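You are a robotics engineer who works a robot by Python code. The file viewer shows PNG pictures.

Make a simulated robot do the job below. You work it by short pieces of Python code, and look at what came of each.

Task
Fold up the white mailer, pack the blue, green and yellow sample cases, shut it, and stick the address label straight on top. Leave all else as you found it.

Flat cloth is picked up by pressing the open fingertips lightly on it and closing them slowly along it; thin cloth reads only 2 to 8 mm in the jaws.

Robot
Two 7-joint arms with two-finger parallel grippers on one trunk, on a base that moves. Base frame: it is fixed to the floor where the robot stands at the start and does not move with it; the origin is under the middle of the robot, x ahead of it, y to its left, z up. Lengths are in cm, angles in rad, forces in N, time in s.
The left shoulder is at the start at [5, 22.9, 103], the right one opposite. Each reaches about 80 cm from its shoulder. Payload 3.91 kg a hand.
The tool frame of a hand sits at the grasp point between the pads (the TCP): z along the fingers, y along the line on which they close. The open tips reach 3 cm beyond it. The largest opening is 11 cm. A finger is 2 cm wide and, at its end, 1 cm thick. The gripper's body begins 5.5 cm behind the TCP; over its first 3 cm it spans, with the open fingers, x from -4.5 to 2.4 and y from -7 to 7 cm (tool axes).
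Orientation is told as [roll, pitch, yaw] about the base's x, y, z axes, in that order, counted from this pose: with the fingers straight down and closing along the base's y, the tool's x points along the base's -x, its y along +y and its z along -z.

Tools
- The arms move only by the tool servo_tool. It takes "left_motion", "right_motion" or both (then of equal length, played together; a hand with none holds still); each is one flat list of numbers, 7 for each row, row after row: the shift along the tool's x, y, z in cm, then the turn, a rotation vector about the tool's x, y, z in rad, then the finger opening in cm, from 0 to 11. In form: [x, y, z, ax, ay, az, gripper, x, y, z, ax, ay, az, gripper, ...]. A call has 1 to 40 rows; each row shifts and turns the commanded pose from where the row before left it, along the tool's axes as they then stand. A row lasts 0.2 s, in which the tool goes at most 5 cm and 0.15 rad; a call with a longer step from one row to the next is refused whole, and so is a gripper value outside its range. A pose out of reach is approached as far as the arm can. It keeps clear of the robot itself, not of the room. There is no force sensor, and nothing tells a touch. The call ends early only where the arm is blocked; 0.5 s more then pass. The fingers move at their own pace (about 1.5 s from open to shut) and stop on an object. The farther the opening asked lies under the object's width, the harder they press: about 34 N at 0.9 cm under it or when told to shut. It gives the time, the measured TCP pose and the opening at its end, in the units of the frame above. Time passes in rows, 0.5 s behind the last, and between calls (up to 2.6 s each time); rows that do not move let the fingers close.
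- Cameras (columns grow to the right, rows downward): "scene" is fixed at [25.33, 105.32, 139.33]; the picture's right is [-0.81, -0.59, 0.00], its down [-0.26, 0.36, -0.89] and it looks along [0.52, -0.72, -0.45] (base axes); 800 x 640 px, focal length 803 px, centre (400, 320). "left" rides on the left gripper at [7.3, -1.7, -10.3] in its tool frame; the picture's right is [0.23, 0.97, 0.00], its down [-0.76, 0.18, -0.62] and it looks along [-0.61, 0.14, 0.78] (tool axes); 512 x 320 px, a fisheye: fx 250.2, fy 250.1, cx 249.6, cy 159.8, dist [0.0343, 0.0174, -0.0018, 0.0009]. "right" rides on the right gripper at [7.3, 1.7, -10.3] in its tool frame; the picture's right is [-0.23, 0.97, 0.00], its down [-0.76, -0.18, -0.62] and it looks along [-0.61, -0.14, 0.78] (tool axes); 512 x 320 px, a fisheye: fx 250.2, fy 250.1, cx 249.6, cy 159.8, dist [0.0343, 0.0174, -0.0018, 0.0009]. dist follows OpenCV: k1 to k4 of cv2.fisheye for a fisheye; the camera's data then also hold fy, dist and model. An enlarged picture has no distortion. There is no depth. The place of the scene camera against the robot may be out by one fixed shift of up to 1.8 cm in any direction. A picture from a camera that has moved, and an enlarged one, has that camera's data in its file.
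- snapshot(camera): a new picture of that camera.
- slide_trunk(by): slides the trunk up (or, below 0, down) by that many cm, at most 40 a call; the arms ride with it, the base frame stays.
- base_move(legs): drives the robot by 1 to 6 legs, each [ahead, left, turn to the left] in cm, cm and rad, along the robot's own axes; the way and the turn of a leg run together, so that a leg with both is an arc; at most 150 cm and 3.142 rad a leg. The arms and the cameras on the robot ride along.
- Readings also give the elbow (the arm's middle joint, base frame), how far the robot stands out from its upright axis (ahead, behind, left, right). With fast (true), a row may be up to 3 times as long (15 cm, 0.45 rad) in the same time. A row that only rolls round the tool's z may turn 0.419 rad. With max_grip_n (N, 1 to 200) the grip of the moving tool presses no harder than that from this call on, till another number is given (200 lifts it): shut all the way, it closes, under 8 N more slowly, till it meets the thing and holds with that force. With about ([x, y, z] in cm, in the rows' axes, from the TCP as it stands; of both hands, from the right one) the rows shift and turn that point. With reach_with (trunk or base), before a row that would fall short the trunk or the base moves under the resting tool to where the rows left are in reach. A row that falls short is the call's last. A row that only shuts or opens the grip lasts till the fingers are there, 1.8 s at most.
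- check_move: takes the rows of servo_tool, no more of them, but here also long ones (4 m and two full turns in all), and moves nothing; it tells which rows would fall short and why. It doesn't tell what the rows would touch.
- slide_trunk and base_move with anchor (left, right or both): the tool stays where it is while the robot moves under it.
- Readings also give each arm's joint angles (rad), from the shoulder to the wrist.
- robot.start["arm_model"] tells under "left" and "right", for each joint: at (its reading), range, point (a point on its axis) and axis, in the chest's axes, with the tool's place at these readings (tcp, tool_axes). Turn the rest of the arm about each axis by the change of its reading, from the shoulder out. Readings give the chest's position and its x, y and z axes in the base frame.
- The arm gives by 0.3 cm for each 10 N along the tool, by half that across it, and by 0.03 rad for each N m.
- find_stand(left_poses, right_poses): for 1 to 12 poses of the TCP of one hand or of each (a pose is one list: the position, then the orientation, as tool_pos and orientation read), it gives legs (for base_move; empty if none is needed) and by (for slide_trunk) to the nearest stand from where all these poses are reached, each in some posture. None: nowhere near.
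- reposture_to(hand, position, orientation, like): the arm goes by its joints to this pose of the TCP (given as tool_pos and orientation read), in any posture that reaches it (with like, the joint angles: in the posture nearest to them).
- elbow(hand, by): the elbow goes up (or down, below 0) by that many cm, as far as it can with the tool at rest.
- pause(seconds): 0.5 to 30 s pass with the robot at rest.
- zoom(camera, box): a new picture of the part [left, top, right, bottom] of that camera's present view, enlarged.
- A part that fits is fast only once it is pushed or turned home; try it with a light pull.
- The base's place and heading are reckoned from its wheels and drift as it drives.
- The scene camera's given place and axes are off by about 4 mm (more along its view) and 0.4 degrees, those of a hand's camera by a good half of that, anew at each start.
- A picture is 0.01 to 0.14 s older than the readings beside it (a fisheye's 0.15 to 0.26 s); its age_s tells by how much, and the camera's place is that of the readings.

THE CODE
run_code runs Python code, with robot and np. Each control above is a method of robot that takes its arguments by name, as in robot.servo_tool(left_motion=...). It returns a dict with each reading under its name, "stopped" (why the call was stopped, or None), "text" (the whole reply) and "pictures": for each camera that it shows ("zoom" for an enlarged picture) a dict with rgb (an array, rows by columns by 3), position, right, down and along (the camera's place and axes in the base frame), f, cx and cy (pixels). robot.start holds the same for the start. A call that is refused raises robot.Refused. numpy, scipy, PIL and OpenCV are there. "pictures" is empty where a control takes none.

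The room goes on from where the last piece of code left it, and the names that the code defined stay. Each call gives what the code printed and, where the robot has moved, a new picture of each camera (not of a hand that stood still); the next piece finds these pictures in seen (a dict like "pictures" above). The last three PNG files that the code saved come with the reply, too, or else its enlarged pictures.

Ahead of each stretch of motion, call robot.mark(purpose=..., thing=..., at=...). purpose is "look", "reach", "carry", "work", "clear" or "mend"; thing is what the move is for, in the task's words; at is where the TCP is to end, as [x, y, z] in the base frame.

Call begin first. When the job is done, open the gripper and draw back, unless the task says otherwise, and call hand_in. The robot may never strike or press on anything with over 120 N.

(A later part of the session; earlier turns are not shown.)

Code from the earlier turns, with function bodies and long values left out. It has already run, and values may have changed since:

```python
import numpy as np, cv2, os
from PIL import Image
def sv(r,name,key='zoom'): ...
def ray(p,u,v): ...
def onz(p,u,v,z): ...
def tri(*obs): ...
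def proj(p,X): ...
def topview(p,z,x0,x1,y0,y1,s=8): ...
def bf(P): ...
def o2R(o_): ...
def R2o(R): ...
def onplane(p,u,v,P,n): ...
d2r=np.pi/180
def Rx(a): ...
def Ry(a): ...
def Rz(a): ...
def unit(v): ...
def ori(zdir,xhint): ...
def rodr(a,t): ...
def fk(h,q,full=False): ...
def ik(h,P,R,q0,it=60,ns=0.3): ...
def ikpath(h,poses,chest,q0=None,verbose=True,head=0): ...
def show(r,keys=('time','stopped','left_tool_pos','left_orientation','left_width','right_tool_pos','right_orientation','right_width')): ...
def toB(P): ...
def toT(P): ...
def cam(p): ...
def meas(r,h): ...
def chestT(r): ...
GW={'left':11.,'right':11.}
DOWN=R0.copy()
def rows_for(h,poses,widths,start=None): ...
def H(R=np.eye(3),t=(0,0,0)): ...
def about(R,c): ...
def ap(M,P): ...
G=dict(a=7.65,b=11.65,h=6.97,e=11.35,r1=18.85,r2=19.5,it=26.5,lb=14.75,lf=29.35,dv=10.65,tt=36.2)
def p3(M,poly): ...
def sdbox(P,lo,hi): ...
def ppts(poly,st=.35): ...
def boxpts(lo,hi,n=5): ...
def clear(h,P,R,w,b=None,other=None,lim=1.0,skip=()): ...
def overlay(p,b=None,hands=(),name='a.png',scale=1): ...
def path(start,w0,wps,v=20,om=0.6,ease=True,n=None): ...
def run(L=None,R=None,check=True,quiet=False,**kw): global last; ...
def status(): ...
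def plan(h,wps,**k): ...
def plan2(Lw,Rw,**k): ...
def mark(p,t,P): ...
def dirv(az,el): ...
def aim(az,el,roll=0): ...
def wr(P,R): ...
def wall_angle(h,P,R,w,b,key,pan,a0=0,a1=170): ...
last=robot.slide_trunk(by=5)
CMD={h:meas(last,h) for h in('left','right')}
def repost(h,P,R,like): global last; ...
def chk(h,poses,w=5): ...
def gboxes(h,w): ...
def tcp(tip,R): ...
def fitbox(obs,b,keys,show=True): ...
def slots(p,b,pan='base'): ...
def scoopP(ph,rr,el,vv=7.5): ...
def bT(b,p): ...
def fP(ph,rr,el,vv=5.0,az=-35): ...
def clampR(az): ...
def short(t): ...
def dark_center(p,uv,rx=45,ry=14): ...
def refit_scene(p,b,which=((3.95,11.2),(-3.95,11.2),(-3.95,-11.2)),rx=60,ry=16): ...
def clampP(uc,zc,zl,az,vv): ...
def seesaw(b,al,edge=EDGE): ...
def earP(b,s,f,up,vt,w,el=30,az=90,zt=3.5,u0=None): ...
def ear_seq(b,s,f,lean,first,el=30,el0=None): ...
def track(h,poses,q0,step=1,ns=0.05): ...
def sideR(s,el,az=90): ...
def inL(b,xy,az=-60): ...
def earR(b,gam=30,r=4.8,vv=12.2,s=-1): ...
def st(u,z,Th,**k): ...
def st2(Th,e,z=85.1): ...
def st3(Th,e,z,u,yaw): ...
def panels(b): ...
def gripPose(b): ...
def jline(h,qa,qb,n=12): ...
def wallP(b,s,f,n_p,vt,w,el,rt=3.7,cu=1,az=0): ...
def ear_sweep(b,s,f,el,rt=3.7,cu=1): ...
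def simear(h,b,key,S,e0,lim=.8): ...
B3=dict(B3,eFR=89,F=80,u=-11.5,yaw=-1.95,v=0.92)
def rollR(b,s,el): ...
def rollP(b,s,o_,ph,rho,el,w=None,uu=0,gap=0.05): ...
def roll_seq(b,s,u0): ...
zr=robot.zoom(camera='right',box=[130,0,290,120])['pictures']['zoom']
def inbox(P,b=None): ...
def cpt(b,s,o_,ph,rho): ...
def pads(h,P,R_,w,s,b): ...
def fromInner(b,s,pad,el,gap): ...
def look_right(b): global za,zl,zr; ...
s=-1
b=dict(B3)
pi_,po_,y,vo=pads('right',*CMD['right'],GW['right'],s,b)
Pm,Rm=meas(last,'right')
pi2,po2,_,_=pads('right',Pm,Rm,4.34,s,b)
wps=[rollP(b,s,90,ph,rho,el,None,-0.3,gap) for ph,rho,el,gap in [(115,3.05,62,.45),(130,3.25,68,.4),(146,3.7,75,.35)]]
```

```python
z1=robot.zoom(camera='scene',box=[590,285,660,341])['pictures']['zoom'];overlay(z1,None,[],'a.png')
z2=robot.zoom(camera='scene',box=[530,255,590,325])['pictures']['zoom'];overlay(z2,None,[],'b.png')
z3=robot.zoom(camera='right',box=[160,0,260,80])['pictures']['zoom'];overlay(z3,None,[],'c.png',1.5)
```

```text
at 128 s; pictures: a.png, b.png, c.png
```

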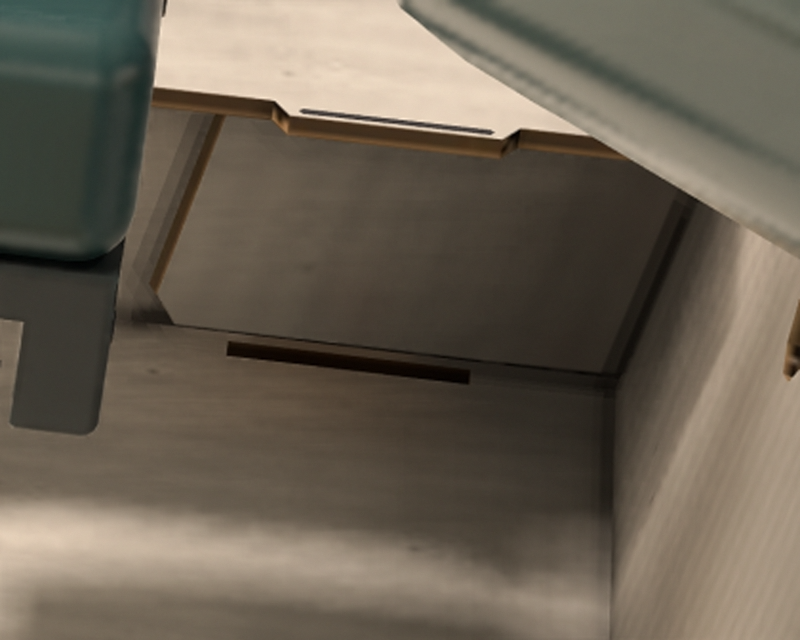

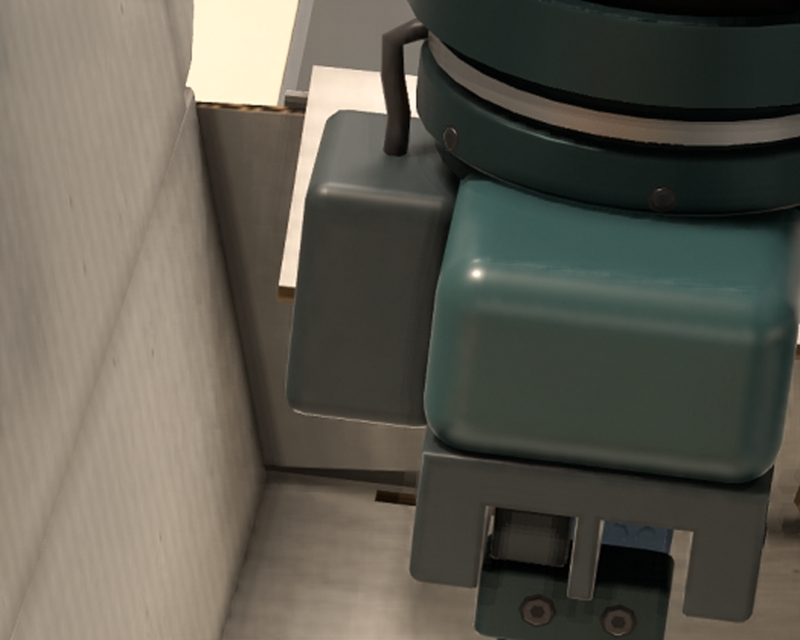

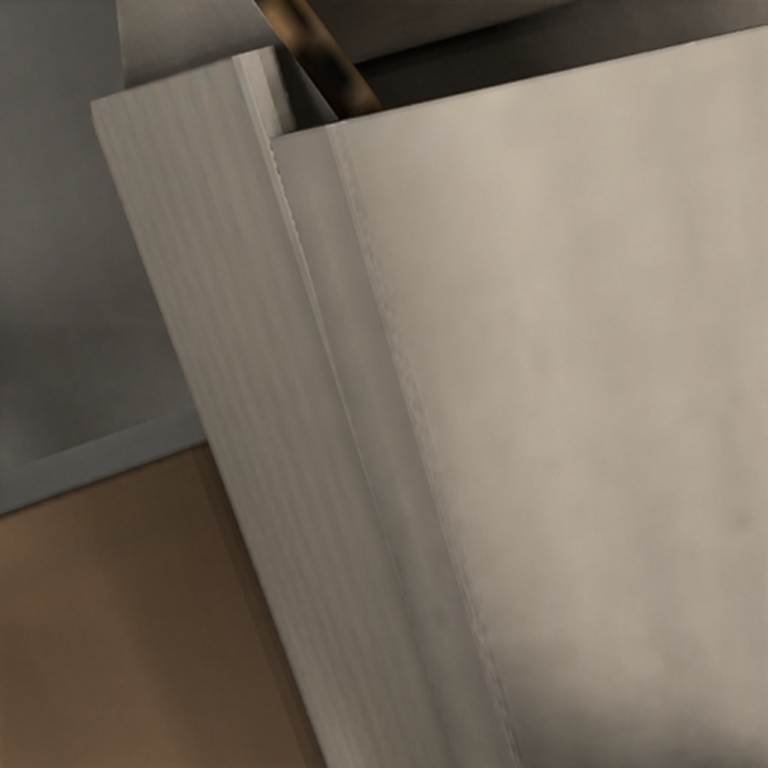

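```python
c1=cam(z1);c2=cam(z2);c3=cam(z3)
bb=dict(B3,oR=93,iR=100,eFR=105,eBR=100)
obs=[(c1,'base',(-2.7,-10.95),227,357),]
obs=[(c1,'eFR',(-7.85,-18.05,.15),172,324),(c1,'eFR',(-8.2,-18.45,.15),159,291)]
f1=fitbox(obs,bb,['eFR']);f2=fitbox(obs,bb,['eFR','F'])
overlay(z1,f1,[],'a.png');overlay(z2,f1,[],'b.png');overlay(z3,f1,[],'c.png',1.5)
```

```text
{'eFR': 108.63} res [0.07 0.2 ]
{'eFR': 110.19, 'F': 78.28} res [0.06 0.06]
at 128 s; pictures: a.png, b.png, c.png
```

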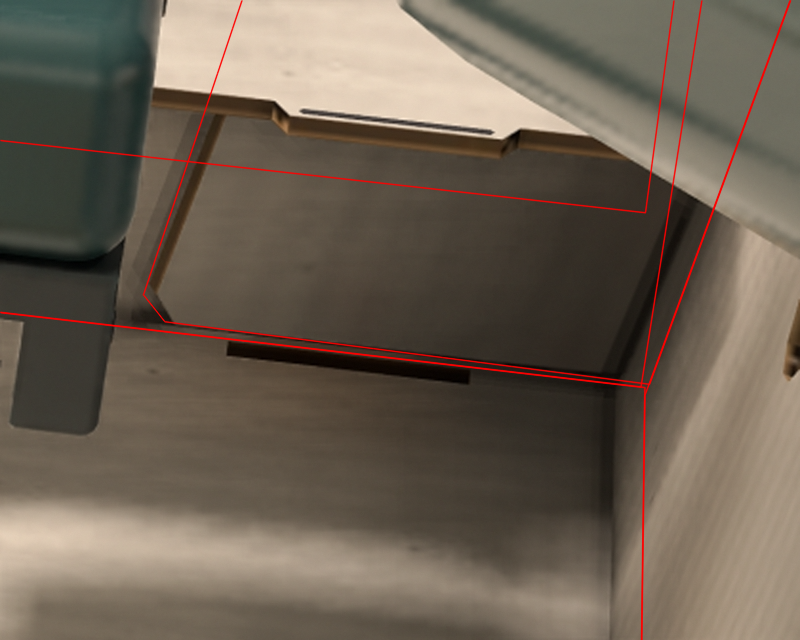

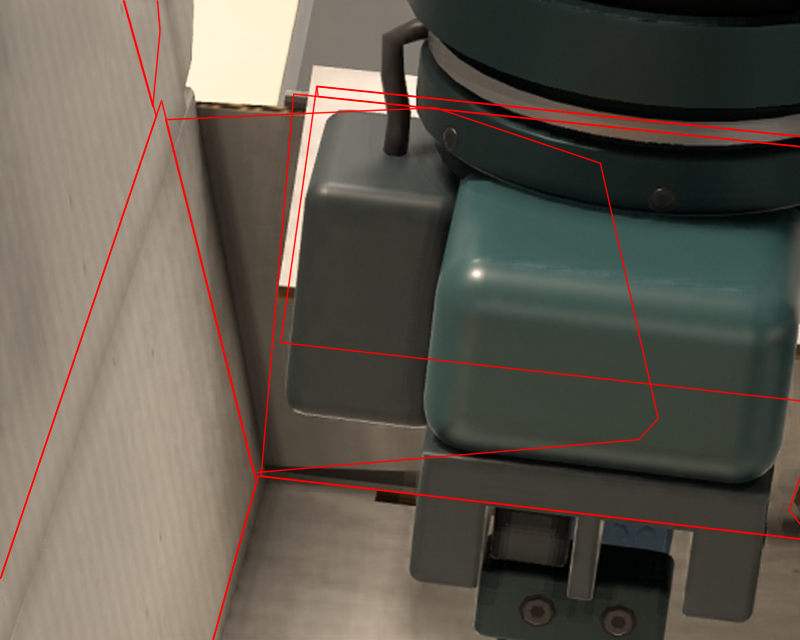

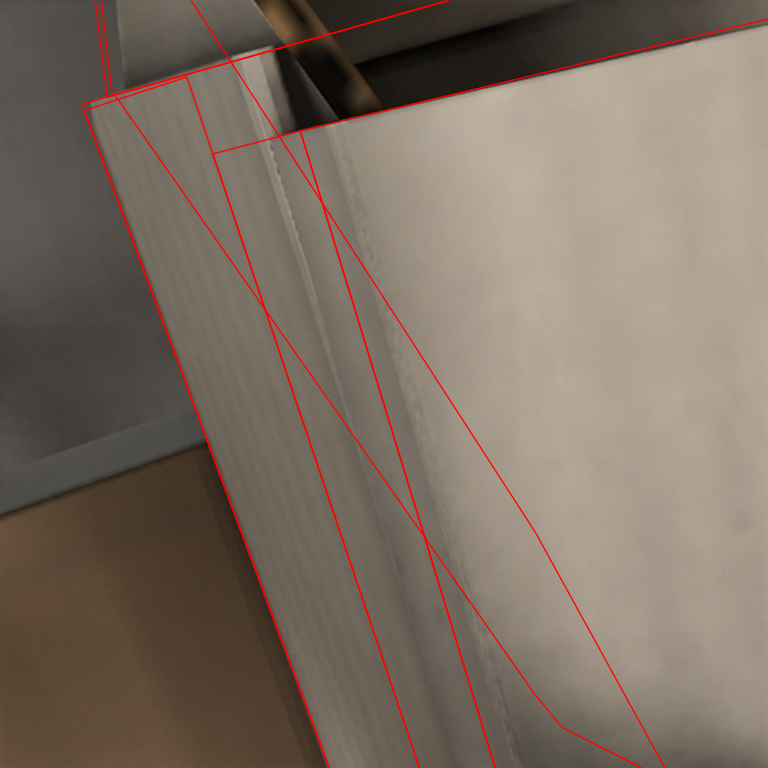

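```python
b=dict(B3,F=79,B=77);s=-1
S=[(90,100,3.2,70,4.8),(87,62,3.5,68,5.2),(73,42,4.4,68,5.2),(56,36,5.5,72,5.2),(50,36,8.6,80,5.2)]
wps=[rollP(b,s,o_,ph,rho,el,w,-0.3) for o_,ph,rho,el,w in S]
for (o_,ph,*_),(P,R_,w) in zip(S,wps): print(np.round(P,1),w,clear('right',P,R_,w,dict(b,oR=o_,iR=ph),other=('left',*CMD['left'],GW['left']),lim=0.4))
pl=plan('right',wps,v=9,om=0.4);print(len(pl[0]),short(chk('right',pl[0])))
mark('mend','mailer right side wall',wps[-1][0])
run(R=pl)
za=robot.zoom(camera='scene',box=[490,240,690,400])['pictures']['zoom'];overlay(za,dict(b,oR=46,iR=35),[],'a.png')
```

```text
[-12.2 -10.8  94.4] 4.8 [(0.01, 'tip+', 'iR')]
[-12.2 -11.9  96.5] 5.2 [(0.02, 'tip+', 'iR')]
[-12.4 -15.4  98.5] 5.2 [(0.04, 'tip+', 'iR')]
[-12.5 -19.3  99.2] 5.2 [(0.02, 'tip+', 'iR')]
[-12.5 -20.4 102.2] 5.2 []
11 ok
left T [-9.84  5.2  88.21] dev [0.23 0.   0.56] [0.001, -0.002, -0.001] w 6.03 q [1.257, 0.403, -1.515, 1.67, 1.276, -1.532, 1.234]
right T [-12.3  -20.4  102.15] dev [ 0.23  0.05 -0.06] [0.0, -0.002, 0.003] w 5.17 q [1.105, 0.878, -0.894, 1.995, -1.63, 1.813, -2.101]
t 130.9 chest (array([-53.73,   0.22, 117.94]), np.float64(-0.255716446489469))
at 131 s; pictures: scene, right, a.png
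```

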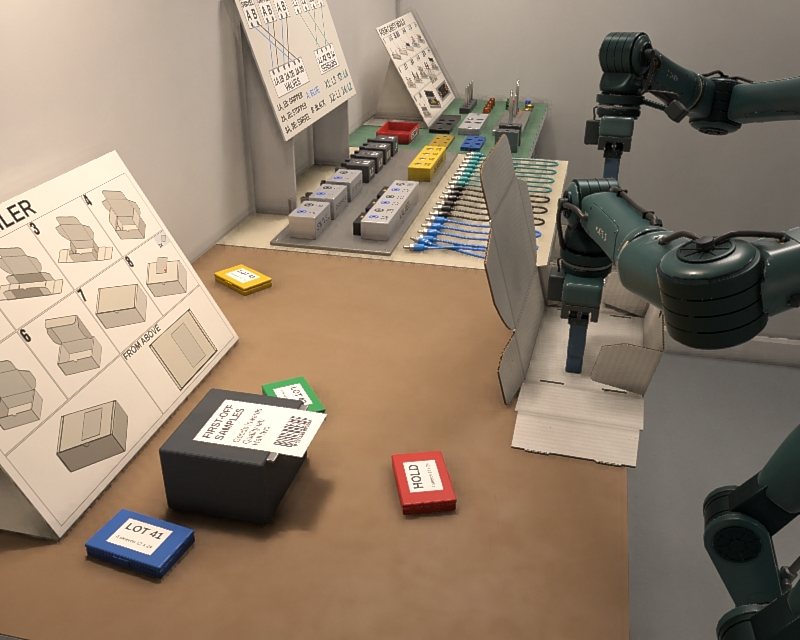

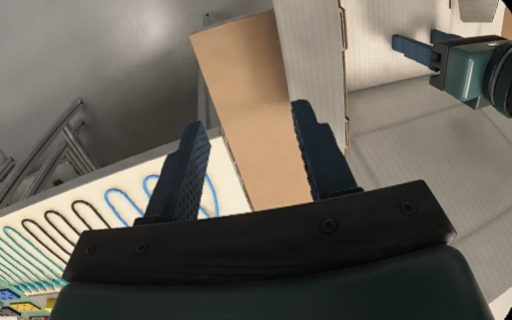

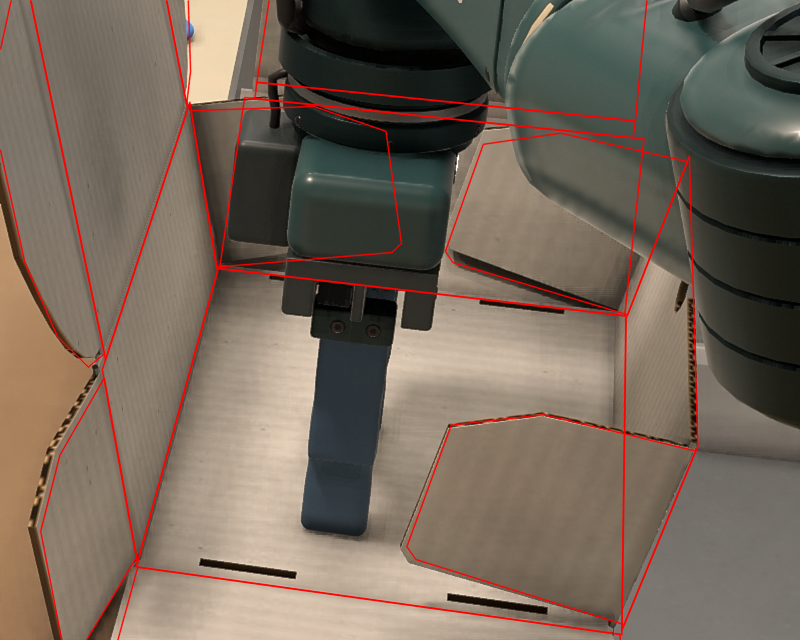

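```python
B3.update(F=79.5,B=77,oR=47,iR=38,eFR=90,eBR=90,eFL=88,eBL=-10)
b=B3;ch,hd=chestT(last)
RED=np.array([(3.8,31.6),(0.6,39.5),(5.7,41.4),(8.8,33.6)])
def case_box(C,h=1.9):
    C=np.array(C,float);c=C.mean(0);e1=(C[1]-C[0]+C[2]-C[3])/2;e2=(C[3]-C[0]+C[2]-C[1])/2
    x=unit([*e1,0]);R_=np.stack([x,np.cross([0,0,1],x),[0,0,1.]],1);return np.array([*c,85+h/2]),R_,np.array([np.linalg.norm(e1)/2,np.linalg.norm(e2)/2,h/2])
OBS={'red':case_box(RED)}
def clear_obs(h,P,R_,w,lim=1.5,obs=None):
    res=[]
    for gn,lo,hi in gboxes(h,w):
        Q=boxpts(lo,hi)@R_.T+P
        for n,(c,Ro,hs) in (obs or OBS).items():
            d=sdbox((Q-c)@Ro,-hs,hs).min()
            if d<lim:res.append((round(float(d),2),gn,n))
    return sorted(res)
Rh=Rz(b['yaw'])@ori([0,0,-1],[0,-1,0]);Ph=bT(b,[0.3,-2,87.65])
qL=np.array(last['left_joint angles']);qR=np.array(last['right_joint angles'])
Rw=[(bT(b,[0,-10,103.5]),Rz(b['yaw'])@ori([0,0,-1],[-1,-1.2,0]),6),(bT(b,[0.3,-2.5,97]),Rh,6),(Ph,Rh,6)]
pr=plan('right',Rw);track('right',pr[0],qR,4)
el=14
E=[wallP(b,1,-1,-3.4,21,1.5,el,4.4),wallP(b,1,-1,-3.0,16.6,1.5,el,3.9)]+ear_sweep(b,1,-1,el,3.9,1)
for e,(P,R_,w) in zip([-10,-10,30,60,90,120,150,167],E): print(e,np.round(P,1),w,clear('left',P,R_,w,dict(b,eBL=e),other=('right',Ph,Rh,6),lim=.5),clear_obs('left',P,R_,w))
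Lw=[(bT(b,[0.5,6,97]),CMD['left'][1],5),(bT(b,[2,20,99]),Rz(b['yaw'])@ori(dirv(-80,55),[-1,0,1.]),3)]+E
pl=plan('left',Lw);ql=track('left',pl[0],qL,3)
```

```text
0 [ 1.15  0.88 -0.94  2.   -1.61  1.8  -2.12] 0.00 0.00 [ 24.66 -45.75  -7.53]
4 [ 1.37  0.71 -1.19  1.94 -1.58  1.79 -2.38] 0.00 0.00 [ 29.36 -41.74  -4.11]
8 [ 1.54  0.53 -1.39  1.85 -1.55  1.74 -2.71] 0.00 0.00 [ 32.77 -36.81  -0.45]
12 [ 1.76  0.4  -1.76  1.79 -1.46  1.43 -2.99] 1.88 0.13 [ 33.9  -33.14   5.01]
16 [ 1.9   0.23 -2.25  1.76 -1.53  0.97 -2.99] 5.79 0.29 [ 34.31 -28.58   8.58]
17 [ 1.85  0.18 -2.25  1.75 -1.56  0.93 -2.99] 3.06 0.23 [ 34.94 -26.91   7.26]
-10 [ 2.2 24.6 89.2] 1.5 [] [(-0.7, 'xbox', 'red'), (0.69, 'wrist', 'red'), (0.77, 'body', 'red')]
-10 [ 1.5 20.2 88.8] 1.5 [] [(0.44, 'xbox', 'red'), (0.87, 'wrist', 'red')]
30 [-2.  19.9 89.6] 3.4 [(0.08, 'tip+', 'eBL')] []
60 [-3.5 18.  90. ] 4.4 [(0.08, 'tip+', 'eBL')] []
90 [-4.  15.3 90.1] 5.2 [(0.03, 'tip+', 'eBL')] []
120 [-3.9 13.1 90. ] 4.7 [(0.06, 'tip+', 'eBL')] []
150 [-3.3 11.3 89.9] 3.0 [(0.03, 'tip+', 'eBL'), (0.4, 'cam', 'dL'), (0.47, 'fin-', 'back'), (0.47, 'fin-', 'eBL'), (0.47, 'tip-', 'back')] []
167 [-3.  10.7 89.8] 1.4 [(-0.21, 'cam', 'dL'), (0.03, 'tip+', 'eBL'), (0.05, 'fin-', 'back'), (0.05, 'fin-', 'eBL'), (0.05, 'tip-', 'back'), (0.31, 'tip-', 'eBL')] []
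0 [ 1.28  0.41 -1.51  1.69  1.3  -1.54  1.25] 0.00 0.00 [33.02 33.47 -8.27]
3 [ 1.42  0.52 -1.44  1.82  1.48 -1.61  1.3 ] 0.00 0.00 [32.56 36.7  -3.88]
6 [ 1.35  0.84 -1.34  1.9   1.61 -1.42  1.29] 0.00 0.00 [26.77 44.62 -4.43]
9 [ 1.23  1.09 -1.24  1.88  1.8  -1.22  1.21] 0.00 0.00 [20.4  49.46 -4.79]
12 [ 1.17  1.07 -1.21  1.68  2.02 -1.24  1.22] 0.00 0.00 [20.51 49.18 -5.84]
15 [ 1.11  0.94 -1.18  1.34  2.2  -1.36  1.24] 0.00 0.00 [23.14 46.76 -8.18]
18 [ 1.06  0.74 -1.13  0.92  2.32 -1.52  1.28] 0.00 0.00 [ 26.44  42.5  -11.03]
21 [ 1.06  0.51 -1.04  0.41  2.36 -1.72  1.34] 0.00 0.00 [ 29.86  36.47 -12.78]
24 [ 0.87  0.6  -0.91  0.8   2.35 -1.52  1.57] 0.00 0.00 [ 26.03  39.07 -16.17]
27 [ 0.72  0.63 -0.85  1.2   2.28 -1.27  1.75] 0.00 0.00 [ 23.21  39.87 -18.6 ]
30 [ 0.73  0.56 -0.82  1.16  2.22 -1.28  1.77] 0.00 0.00 [ 23.97  38.15 -19.31]
at 131 s; pictures: none, as the robot has not moved
```

```python
Rh=Rz(b['yaw'])@DOWN;Ph=bT(b,[1.0,-2.2,87.65])
Rw=[(bT(b,[0,-14,103.3]),Rz(b['yaw'])@ori(dirv(90,86),[-1,0,0]),5.5),(bT(b,[0.8,-4,99.5]),Rh,6),(bT(b,[1.0,-2.2,92]),Rh,6),(Ph,Rh,6)]
def ear_sweep2(b,s,f,els,rts,cu=1):
    return [ear_sweep(b,s,f,e,r,cu)[i] for i,(e,r) in enumerate(zip(els,rts))]
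E0=[wallP(b,1,-1,-3.0,20.5,1.2,24,8.5),wallP(b,1,-1,-2.9,16.7,1.2,17,4.4)]
E1=ear_sweep2(b,1,-1,[15,14,13,12,11,11],[4.1,3.9,3.9,3.9,3.9,3.9])
Lw=[(bT(b,[1.2,5.5,96.5]),CMD['left'][1],5),(bT(b,[3.5,19,100]),Rz(b['yaw'])@ori(dirv(-75,58),[-1,0,1.]),3)]+E0
def sweepcheck(L=None,R=None,b=None,lim=.5,bs=None,obs=True):
    N=max(len(x[0]) for x in (L,R) if x is not None)
    for i in range(N):
        cur={}
        for h,x in(('left',L),('right',R)):
            cur[h]=(*CMD[h],GW[h]) if x is None else (*x[0][min(i,len(x[0])-1)],x[1][min(i,len(x[0])-1)])
        for h,x in(('left',L),('right',R)):
            if x is None: continue
            o_='right' if h=='left' else 'left'
            r=clear(h,*cur[h],b if bs is None else bs(i),other=(o_,*cur[o_]),lim=lim)+(clear_obs(h,*cur[h],lim=lim+.5) if obs else [])
            if r: print(i,h,np.round(cur[h][0],1),r[:4])
pl,pr=plan2(Lw,Rw,v=22);print(len(pl[0]))
sweepcheck(pl,pr,b,lim=0.8)
print(short(chk('left',pl[0])),short(chk('right',pr[0])))
for e,(P,R_,w) in zip([30,60,90,120,150,167],E1): print(e,np.round(P,1),w,clear('left',P,R_,w,dict(b,eBL=e),other=('right',Ph,Rh,6),lim=.5),clear_obs('left',P,R_,w))
print(short(chk('left',pl[0]+path(E0[-1][:2],1.2,E1)[0])))
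```

```text
24
22 left [ 1.8 21.6 90.8] [(0.54, 'tip+', 'eBL')]
22 right [-10.6  -1.3  88.1] [(-0.17, 'tip+', 'base'), (-0.17, 'tip-', 'base'), (0.13, 'tip+', 'TABLE'), (0.13, 'tip-', 'TABLE')]
23 left [ 1.4 20.4 89.5] [(0.47, 'tip+', 'eBL'), (0.83, 'xbox', 'red')]
23 right [-10.6  -1.3  87.6] [(-0.65, 'tip+', 'base'), (-0.65, 'tip-', 'base'), (-0.35, 'tip+', 'TABLE'), (-0.35, 'tip-', 'TABLE')]
ok right hand would fall short: row 14, 15, 16, 17, 18, 19, 20, 23 (row 14: the arm would meet the other arm; short by 1.1 cm and 0.017 rad; the last pos
30 [-1.9 19.9 89.9] 3.4 [(0.06, 'tip+', 'eBL')] []
60 [-3.5 18.  90. ] 4.4 [(0.08, 'tip+', 'eBL')] []
90 [-4.  15.3 90. ] 5.2 [(0.03, 'tip+', 'eBL')] []
120 [-4.  13.1 89.9] 4.7 [(0.06, 'tip+', 'eBL')] []
150 [-3.3 11.3 89.7] 3.0 [(0.03, 'tip+', 'eBL'), (0.47, 'fin-', 'back'), (0.47, 'fin-', 'eBL'), (0.47, 'tip-', 'back')] []
167 [-3.  10.7 89.6] 1.4 [(0.03, 'tip+', 'eBL'), (0.05, 'fin-', 'back'), (0.05, 'fin-', 'eBL'), (0.05, 'tip-', 'back'), (0.33, 'tip-', 'eBL'), (0.38, 'cam', 'dL')] []
ok
at 131 s; pictures: scene
```

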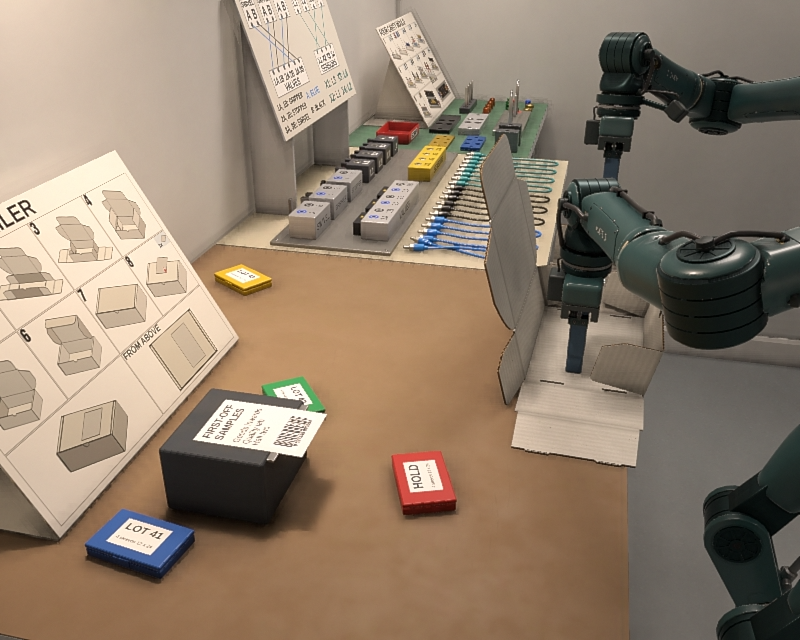

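```python
E0=[wallP(b,1,-1,-3.3,20.5,1.2,24,8.5),wallP(b,1,-1,-3.0,16.7,1.2,18,4.6)]
Lw=Lw[:2]+E0
pl,pr=plan2(Lw,Rw,v=22)
mark('reach','mailer left back ear',E0[-1][0])
run(L=pl,R=pr)
za=robot.zoom(camera='scene',box=[440,300,660,476])['pictures']['zoom'];overlay(za,b,[('left',*meas(last,'left'),1.2)],'a.png')
```

```text
left T [ 1.6  20.39 89.75] dev [0.03 0.03 0.02] [0.001, 0.003, -0.003] w 1.2 q [0.983, 0.562, -1.025, 0.677, 2.363, -1.553, 1.55]
right T [-10.36  -1.4   88.32] dev [ 0.22 -0.09  0.67] [-0.001, -0.003, 0.002] w 6.08 q [1.248, 0.288, -1.513, 1.606, -1.885, 1.546, -1.803]
t 136.3 chest (array([-53.67,   0.25, 118.14]), np.float64(-0.255716446489469))
at 136 s; pictures: scene, right, left, a.png
```

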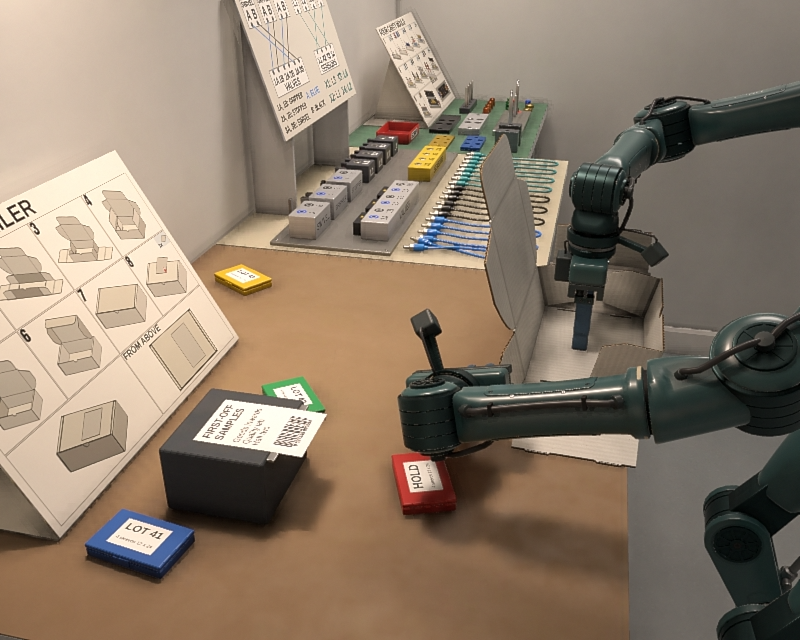

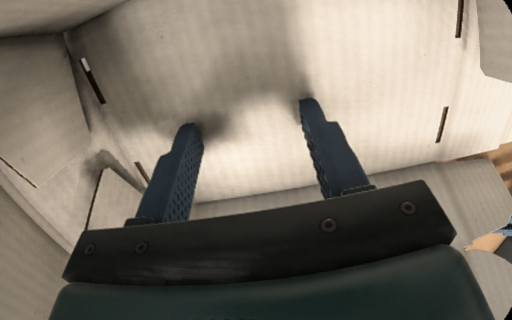

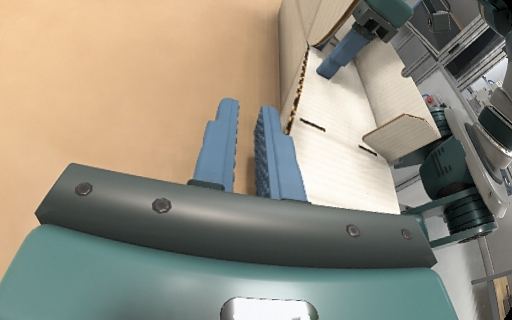

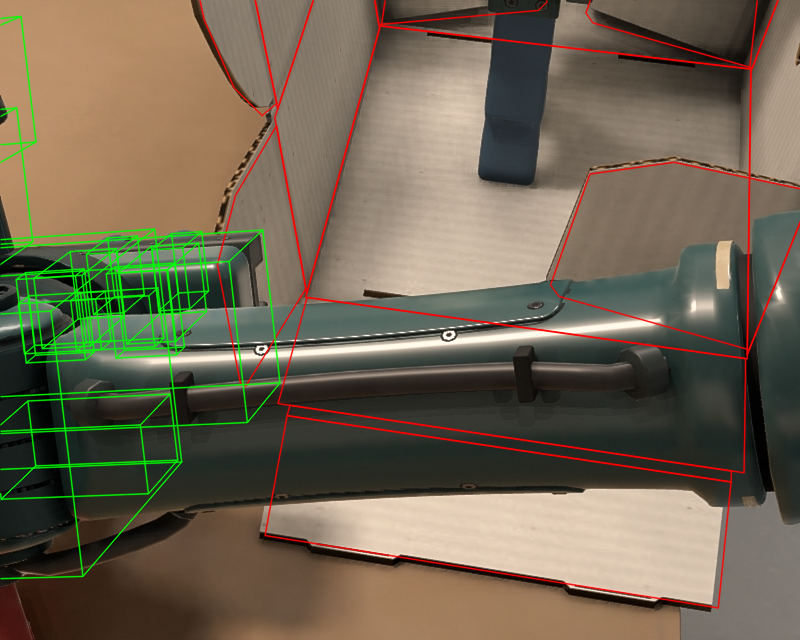

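```python
mark('work','mailer left back ear',E1[-1][0])
pl=plan('left',E1,v=8,om=0.5)
pl=(pl[0]+[pl[0][-1]]*2,pl[1]+[pl[1][-1]]*2)
run(L=pl)
za=robot.zoom(camera='scene',box=[440,300,660,476])['pictures']['zoom'];overlay(za,dict(b,eBL=167),[],'a.png')
```

```text
left T [-2.97 10.75 89.59] dev [ 0.03  0.08 -0.03] [-0.001, -0.004, -0.003] w 1.44 q [0.787, 0.607, -0.988, 1.138, 2.421, -1.218, 1.656]
right T [-10.36  -1.4   88.32] dev [ 0.22 -0.09  0.67] [-0.001, -0.003, 0.002] w 6.08 q [1.251, 0.288, -1.51, 1.609, -1.881, 1.55, -1.801]
t 139.2 chest (array([-53.62,   0.29, 117.89]), np.float64(-0.255716446489469))
at 139 s; pictures: scene, left, a.png
```

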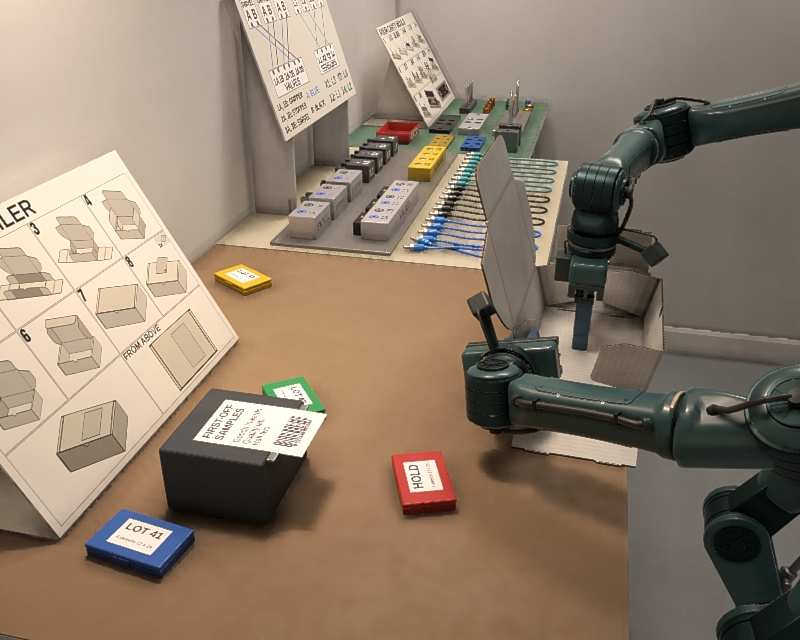

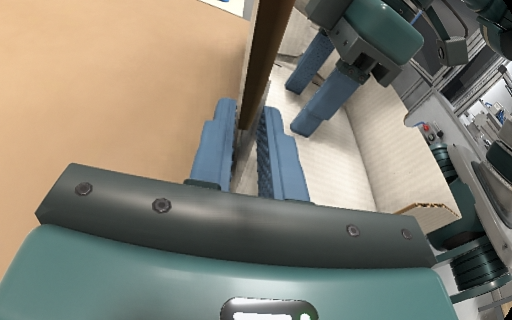

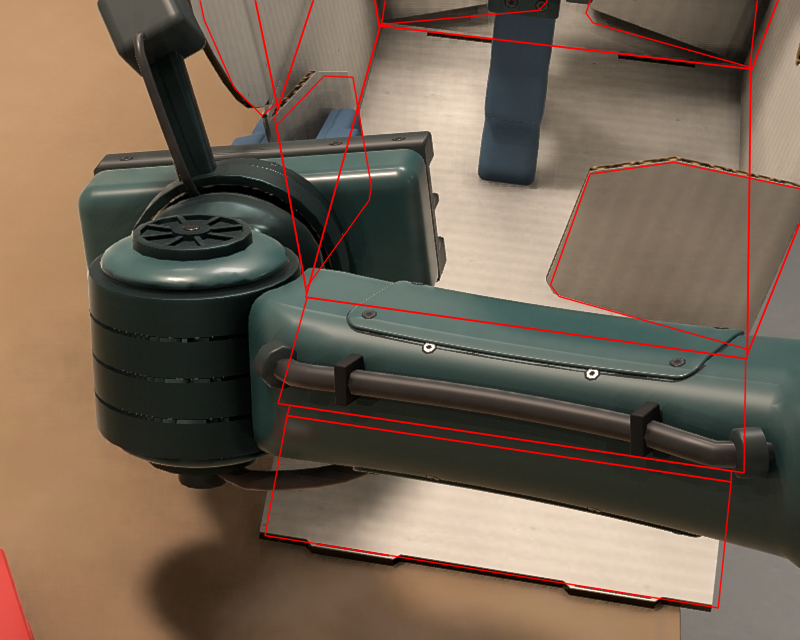

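```python
b=dict(B3,eBL=89)
def liftP(b,s,o_,ph,rho,x,az,el,w=0.0,dz=0):
    n='L' if s>0 else 'R';M=panels(dict(b,**{'o'+n:o_,'i'+n:ph}))['i'+n][0]
    R_=Rz(b['yaw'])@ori(dirv(s*az,el),[np.sin(az*d2r),-s*np.cos(az*d2r),0]);vo=Rz(b['yaw'])@np.array([0,s,0.]);y=R_[:,1]*np.sign(R_[:,1]@(vo*0.3-[0,0,1]))
    N=-M[:3,2];C=ap(M,[x,s*(G['r2']+rho),-.15]);ny=N@y
    pad=C+N*0.525*abs(ny)+y*0.525+[0,0,dz]
    return tcp(pad+y*w/2,R_),R_,w
s=1
Rel=[E1[4],E1[3],wallP(b,1,-1,4.4,12.2,4.6,14,4.0,1),wallP(b,1,-1,3.5,18,3,16,6,1)]
via=[(bT(b,[-8,26.5,94]),Rz(b['yaw'])@ori(dirv(-68,16),[-0.8,-0.4,0.75]),1),liftP(b,s,0,0,5.6,-9.6,-50,12,0,1.5),liftP(b,s,0,0,5.4,-8.8,-50,12,0,-0.9)]
L0=liftP(b,s,0,0,5.2,-7.05,-50,12,0,-0.7)
SEQ=[(9,3,5.2,-7.0,-50,13,0),(18,5,5.4,-5.2,-58,20,0),(35,8,5.7,-3.2,-73,32,0),(55,12,6.0,-1.4,-86,41,1.5),(74,18,6.1,-0.3,-90,45,3.5),(84,30,6.1,-0.3,-90,45,5),(86,50,6.1,-0.3,-90,47,6.5),(86,70,6.1,-0.3,-90,52,8)]
LS=[liftP(b,s,*q) for q in SEQ]
for e,(P,R_,w) in zip([150,120,89,89,89,89,89,89],Rel+via+[L0]): print(np.round(P,1),w,clear('left',P,R_,w,dict(b,eBL=e),other=('right',Ph,Rh,6),lim=.7),clear_obs('left',P,R_,w))
for q,(P,R_,w) in zip(SEQ,LS): print(q,np.round(P,1),w,clear('left',P,R_,w,dict(b,oL=q[0],iL=q[1]),other=('right',Ph,Rh,6),lim=.7),clear_obs('left',P,R_,w))
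pl=plan('left',Rel+via+[L0],v=18);sweepcheck(pl,None,b,lim=.5)
qL=np.array(last['left_joint angles']);ql=track('left',pl[0]+path(L0[:2],0,LS,v=10)[0],qL,3)
print(len(pl[0]),short(chk('left',pl[0]+path(L0[:2],0,LS,v=10)[0])))
```

```text
[-3.3 11.3 89.7] 3.0 [(0.03, 'tip+', 'eBL'), (0.47, 'fin-', 'back'), (0.47, 'fin-', 'eBL'), (0.47, 'tip-', 'back'), (0.7, 'tip-', 'eBL')] []
[-4.  13.1 89.9] 4.7 [(0.06, 'tip+', 'eBL'), (0.62, 'tip-', 'back'), (0.62, 'tip-', 'eBL')] []
[-4.3 16.  90.2] 4.6 [(0.62, 'tip+', 'eBL'), (0.68, 'tip-', 'back')] []
[-3.5 21.8 92.3] 3 [] []
[-18.6  27.7  94. ] 1 [] []
[-22.1  28.7  86.1] 0 [] []
[-21.3  28.5  83.7] 0 [] []
[-19.6  28.2  83.9] 0 [(0.38, 'tip-', 'TABLE'), (0.43, 'tip-', 'iL'), (0.51, 'tip+', 'TABLE')] []
(9, 3, 5.2, -7.0, -50, 13, 0) [-19.5  28.2  87. ] 0 [(-0.01, 'tip-', 'iL'), (0.68, 'tip+', 'TABLE')] []
(18, 5, 5.4, -5.2, -58, 20, 0) [-17.4  28.   89.6] 0 [(-0.21, 'tip-', 'iL'), (0.51, 'fin-', 'iL')] []
(35, 8, 5.7, -3.2, -73, 32, 0) [-14.7  26.4  94.2] 0 [(-0.16, 'tip-', 'iL')] []
(55, 12, 6.0, -1.4, -86, 41, 1.5) [-12.4  23.1  97.9] 1.5 [(-0.03, 'tip-', 'iL')] []
(74, 18, 6.1, -0.3, -90, 45, 3.5) [-11.2  18.7  99.3] 3.5 [(0.07, 'tip-', 'iL')] []
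(84, 30, 6.1, -0.3, -90, 45, 5) [-11.3  15.3  98.6] 5 [(0.01, 'tip-', 'iL')] []
(86, 50, 6.1, -0.3, -90, 47, 6.5) [-11.4  13.4  96.9] 6.5 [(0.0, 'tip-', 'iL'), (0.5, 'tip+', 'oL'), (0.5, 'tip+', 'rL')] []
(86, 70, 6.1, -0.3, -90, 52, 8) [-11.4  12.7  95.2] 8 [(0.0, 'tip-', 'iL')] []
0 left [-3.1 10.8 89.6] [(-0.83, 'fin+', 'eBL'), (0.2, 'fin-', 'back'), (0.2, 'fin-', 'eBL'), (0.2, 'tip-', 'back')]
1 left [-3.3 11.3 89.7] [(-0.91, 'fin+', 'eBL'), (0.45, 'fin-', 'back'), (0.45, 'fin-', 'eBL'), (0.45, 'tip-', 'back')]
2 left [-3.8 12.5 89.8] [(-0.54, 'tip+', 'eBL'), (-0.06, 'fin+', 'eBL')]
3 left [-4.3 15.5 90.1] [(0.08, 'tip+', 'eBL'), (0.2, 'tip-', 'back'), (0.24, 'tip-', 'eBL')]
22 left [-19.6  28.2  83.9] [(0.38, 'tip-', 'TABLE'), (0.43, 'tip-', 'iL')]
0 [ 0.77  0.6  -0.96  1.14  2.39 -1.23  1.67] 0.00 0.00 [ 24.29  39.1  -18.18]
3 [ 0.72  0.69 -0.86  1.19  2.34 -1.31  1.71] 0.00 0.00 [ 22.4   41.52 -17.78]
6 [ 0.72  0.81 -0.75  1.19  2.3  -1.43  1.62] 0.00 0.00 [ 20.75  44.45 -15.89]
9 [ 0.4   1.02 -0.53  1.54  2.31 -1.22  1.35] 0.00 0.00 [ 13.28  48.81 -15.02]
12 [-0.18  1.2  -0.13  1.85  2.43 -0.97  0.93] 0.00 0.00 [  4.88  51.71 -11.64]
15 [-0.6   1.02  0.29  2.01  2.31 -0.93  0.63] 0.00 0.00 [ -2.33  49.61 -14.07]
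18 [-0.67  0.72  0.37  2.03  2.12 -0.95  0.28] 0.00 0.00 [ -7.76  43.91 -19.  ]
21 [-0.57  0.51  0.3   1.86  2.02 -1.   -0.07] 0.00 0.00 [ -7.84  38.48 -23.62]
24 [-0.54  0.53  0.32  1.92  1.97 -0.98  0.05] 0.00 0.00 [ -7.01  39.12 -23.62]
27 [-0.38  0.79  0.25  1.96  1.89 -1.07  0.31] 0.00 0.00 [ -1.13  45.23 -20.72]
30 [ 0.03  0.99 -0.03  1.93  1.87 -1.26  0.48] 0.00 0.00 [  7.51  48.81 -16.96]
33 [ 0.47  0.93 -0.34  1.88  1.79 -1.47  0.59] 0.00 0.00 [ 15.34  47.43 -16.02]
36 [ 0.64  0.82 -0.51  1.9   1.69 -1.48  0.71] 0.00 0.00 [ 19.33  44.99 -16.49]
39 [ 0.68  0.76 -0.65  1.91  1.54 -1.44  0.8 ] 0.00 0.00 [ 20.93  43.3  -17.19]
40 [ 0.69  0.75 -0.68  1.91  1.51 -1.44  0.81] 0.00 0.00 [ 21.15  43.23 -17.07]
23 ok
at 139 s; pictures: scene
```

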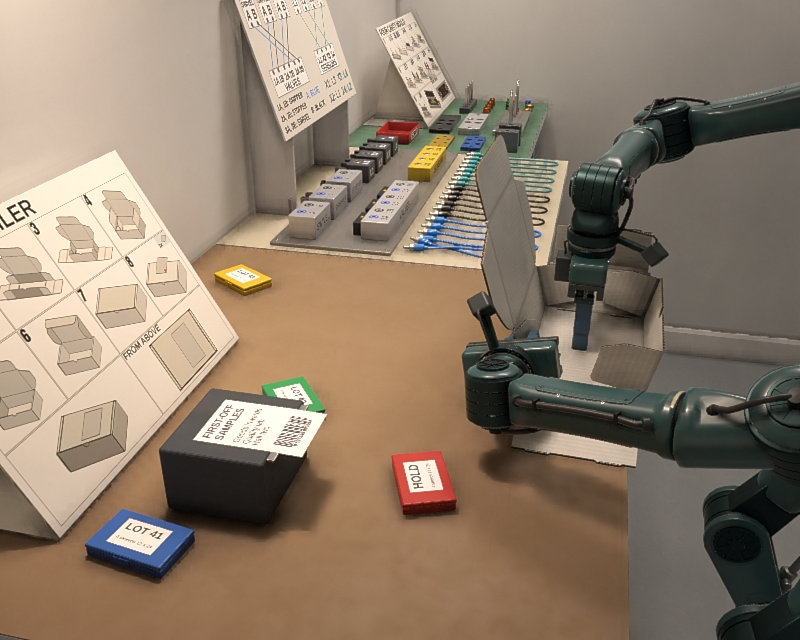

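```python
Lpre=liftP(b,s,0,0,5.2,-7.6,-50,12,0,-0.8)
mark('clear','mailer left back ear',Rel[-1][0])
p1=plan('left',Rel+via[:2]+[Lpre],v=18)
sweepcheck(p1,None,b,lim=.3)
k=7
mark('reach','mailer left side wall',Lpre[0])
run(L=p1)
B3.update(eBL=89)
za=robot.zoom(camera='scene',box=[490,300,690,480])['pictures']['zoom'];overlay(za,B3,[('left',*meas(last,'left'),0)],'a.png')
zl=robot.zoom(camera='left',box=[130,0,380,220])['pictures']['zoom'];overlay(zl,B3,[],'b.png',1.5)
```

```text
0 left [-3.1 10.8 89.6] [(-0.82, 'fin+', 'eBL'), (0.2, 'fin-', 'back'), (0.2, 'fin-', 'eBL'), (0.2, 'tip-', 'back')]
1 left [-3.3 11.3 89.7] [(-0.89, 'fin+', 'eBL')]
2 left [-3.8 12.4 89.8] [(-0.49, 'tip+', 'eBL'), (-0.12, 'fin+', 'eBL')]
3 left [-4.3 15.3 90.1] [(-0.11, 'tip+', 'eBL'), (0.15, 'tip-', 'back'), (0.16, 'tip-', 'eBL')]
left T [-20.18  28.19  83.77] dev [-0.05 -0.07 -0.03] [-0.0, -0.003, -0.002] w 0.01 q [-0.599, 0.712, 0.159, 1.845, 2.26, -0.813, -0.204]
right T [-10.37  -1.37  88.32] dev [ 0.21 -0.06  0.67] [-0.001, -0.003, 0.002] w 6.11 q [1.25, 0.288, -1.511, 1.607, -1.883, 1.548, -1.801]
t 144.6 chest (array([-53.67,   0.28, 118.01]), np.float64(-0.255716446489469))
at 145 s; pictures: scene, left, a.png, b.png
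```

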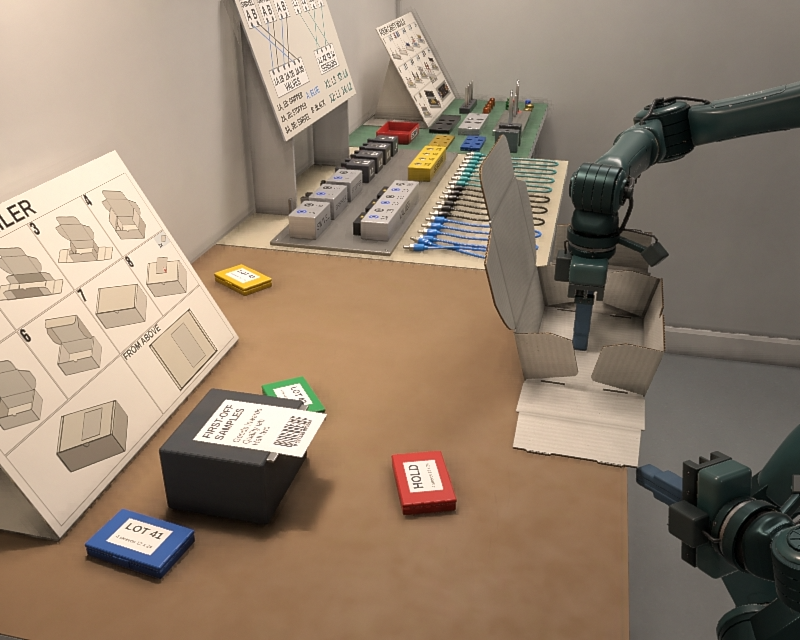

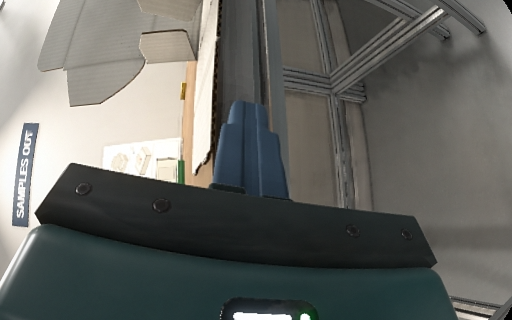

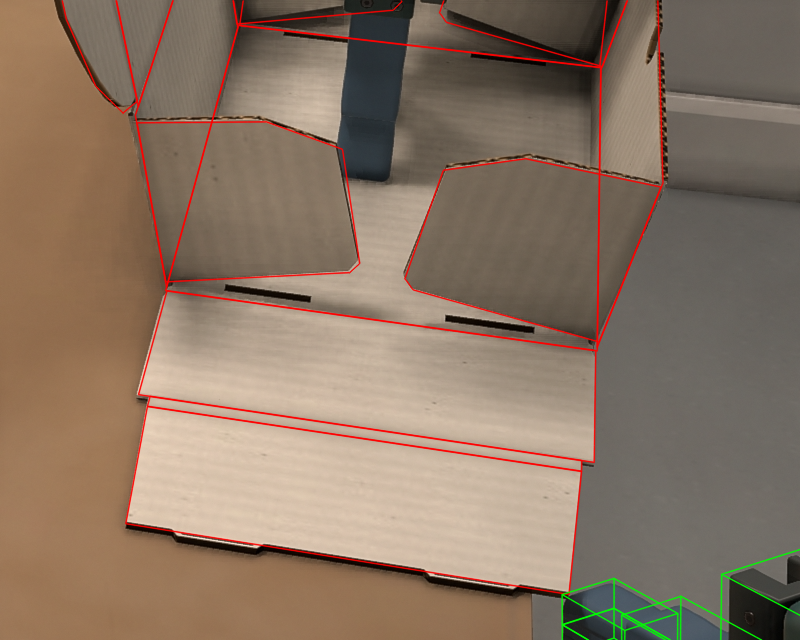

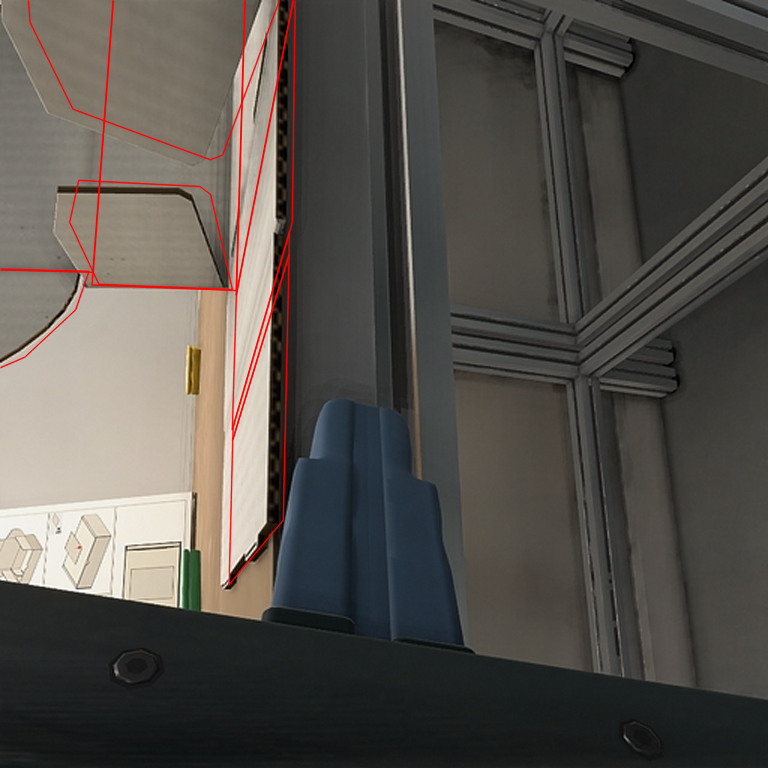

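```python
b=dict(B3)
mark('work','mailer left side wall',LS[6][0])
pa=plan('left',[L0]+LS[:2],v=6,ease=False);pb=path(pa[0][-1],0,LS[2:7],v=9,om=0.5,ease=False)
run(L=(pa[0]+pb[0],pa[1]+pb[1]))
def look_left(b,sbox=[495,255,675,400]):
    global zl,zr,za
    zl=robot.zoom(camera='left',box=[130,0,380,230])['pictures']['zoom'];overlay(zl,b,[],'a.png',1.5)
    zr=robot.zoom(camera='right',box=[352,0,512,240])['pictures']['zoom'];overlay(zr,b,[],'b.png',1.5)
    za=robot.zoom(camera='scene',box=sbox)['pictures']['zoom'];overlay(za,b,[],'c.png')
look_left(dict(b,oL=86,iL=50))
```

```text
left T [-11.27  13.36  97.05] dev [ 0.11 -0.01  0.14] [-0.006, -0.006, 0.001] w 6.52 q [0.698, 0.813, -0.667, 1.908, 1.637, -1.379, 0.756]
right T [-10.35  -1.35  88.32] dev [ 0.23 -0.04  0.67] [-0.001, -0.005, 0.002] w 6.11 q [1.25, 0.288, -1.511, 1.607, -1.883, 1.548, -1.801]
t 148.7 chest (array([-53.62,   0.16, 117.89]), np.float64(-0.255716446489469))
at 149 s; pictures: scene, left, a.png, b.png, c.png
```

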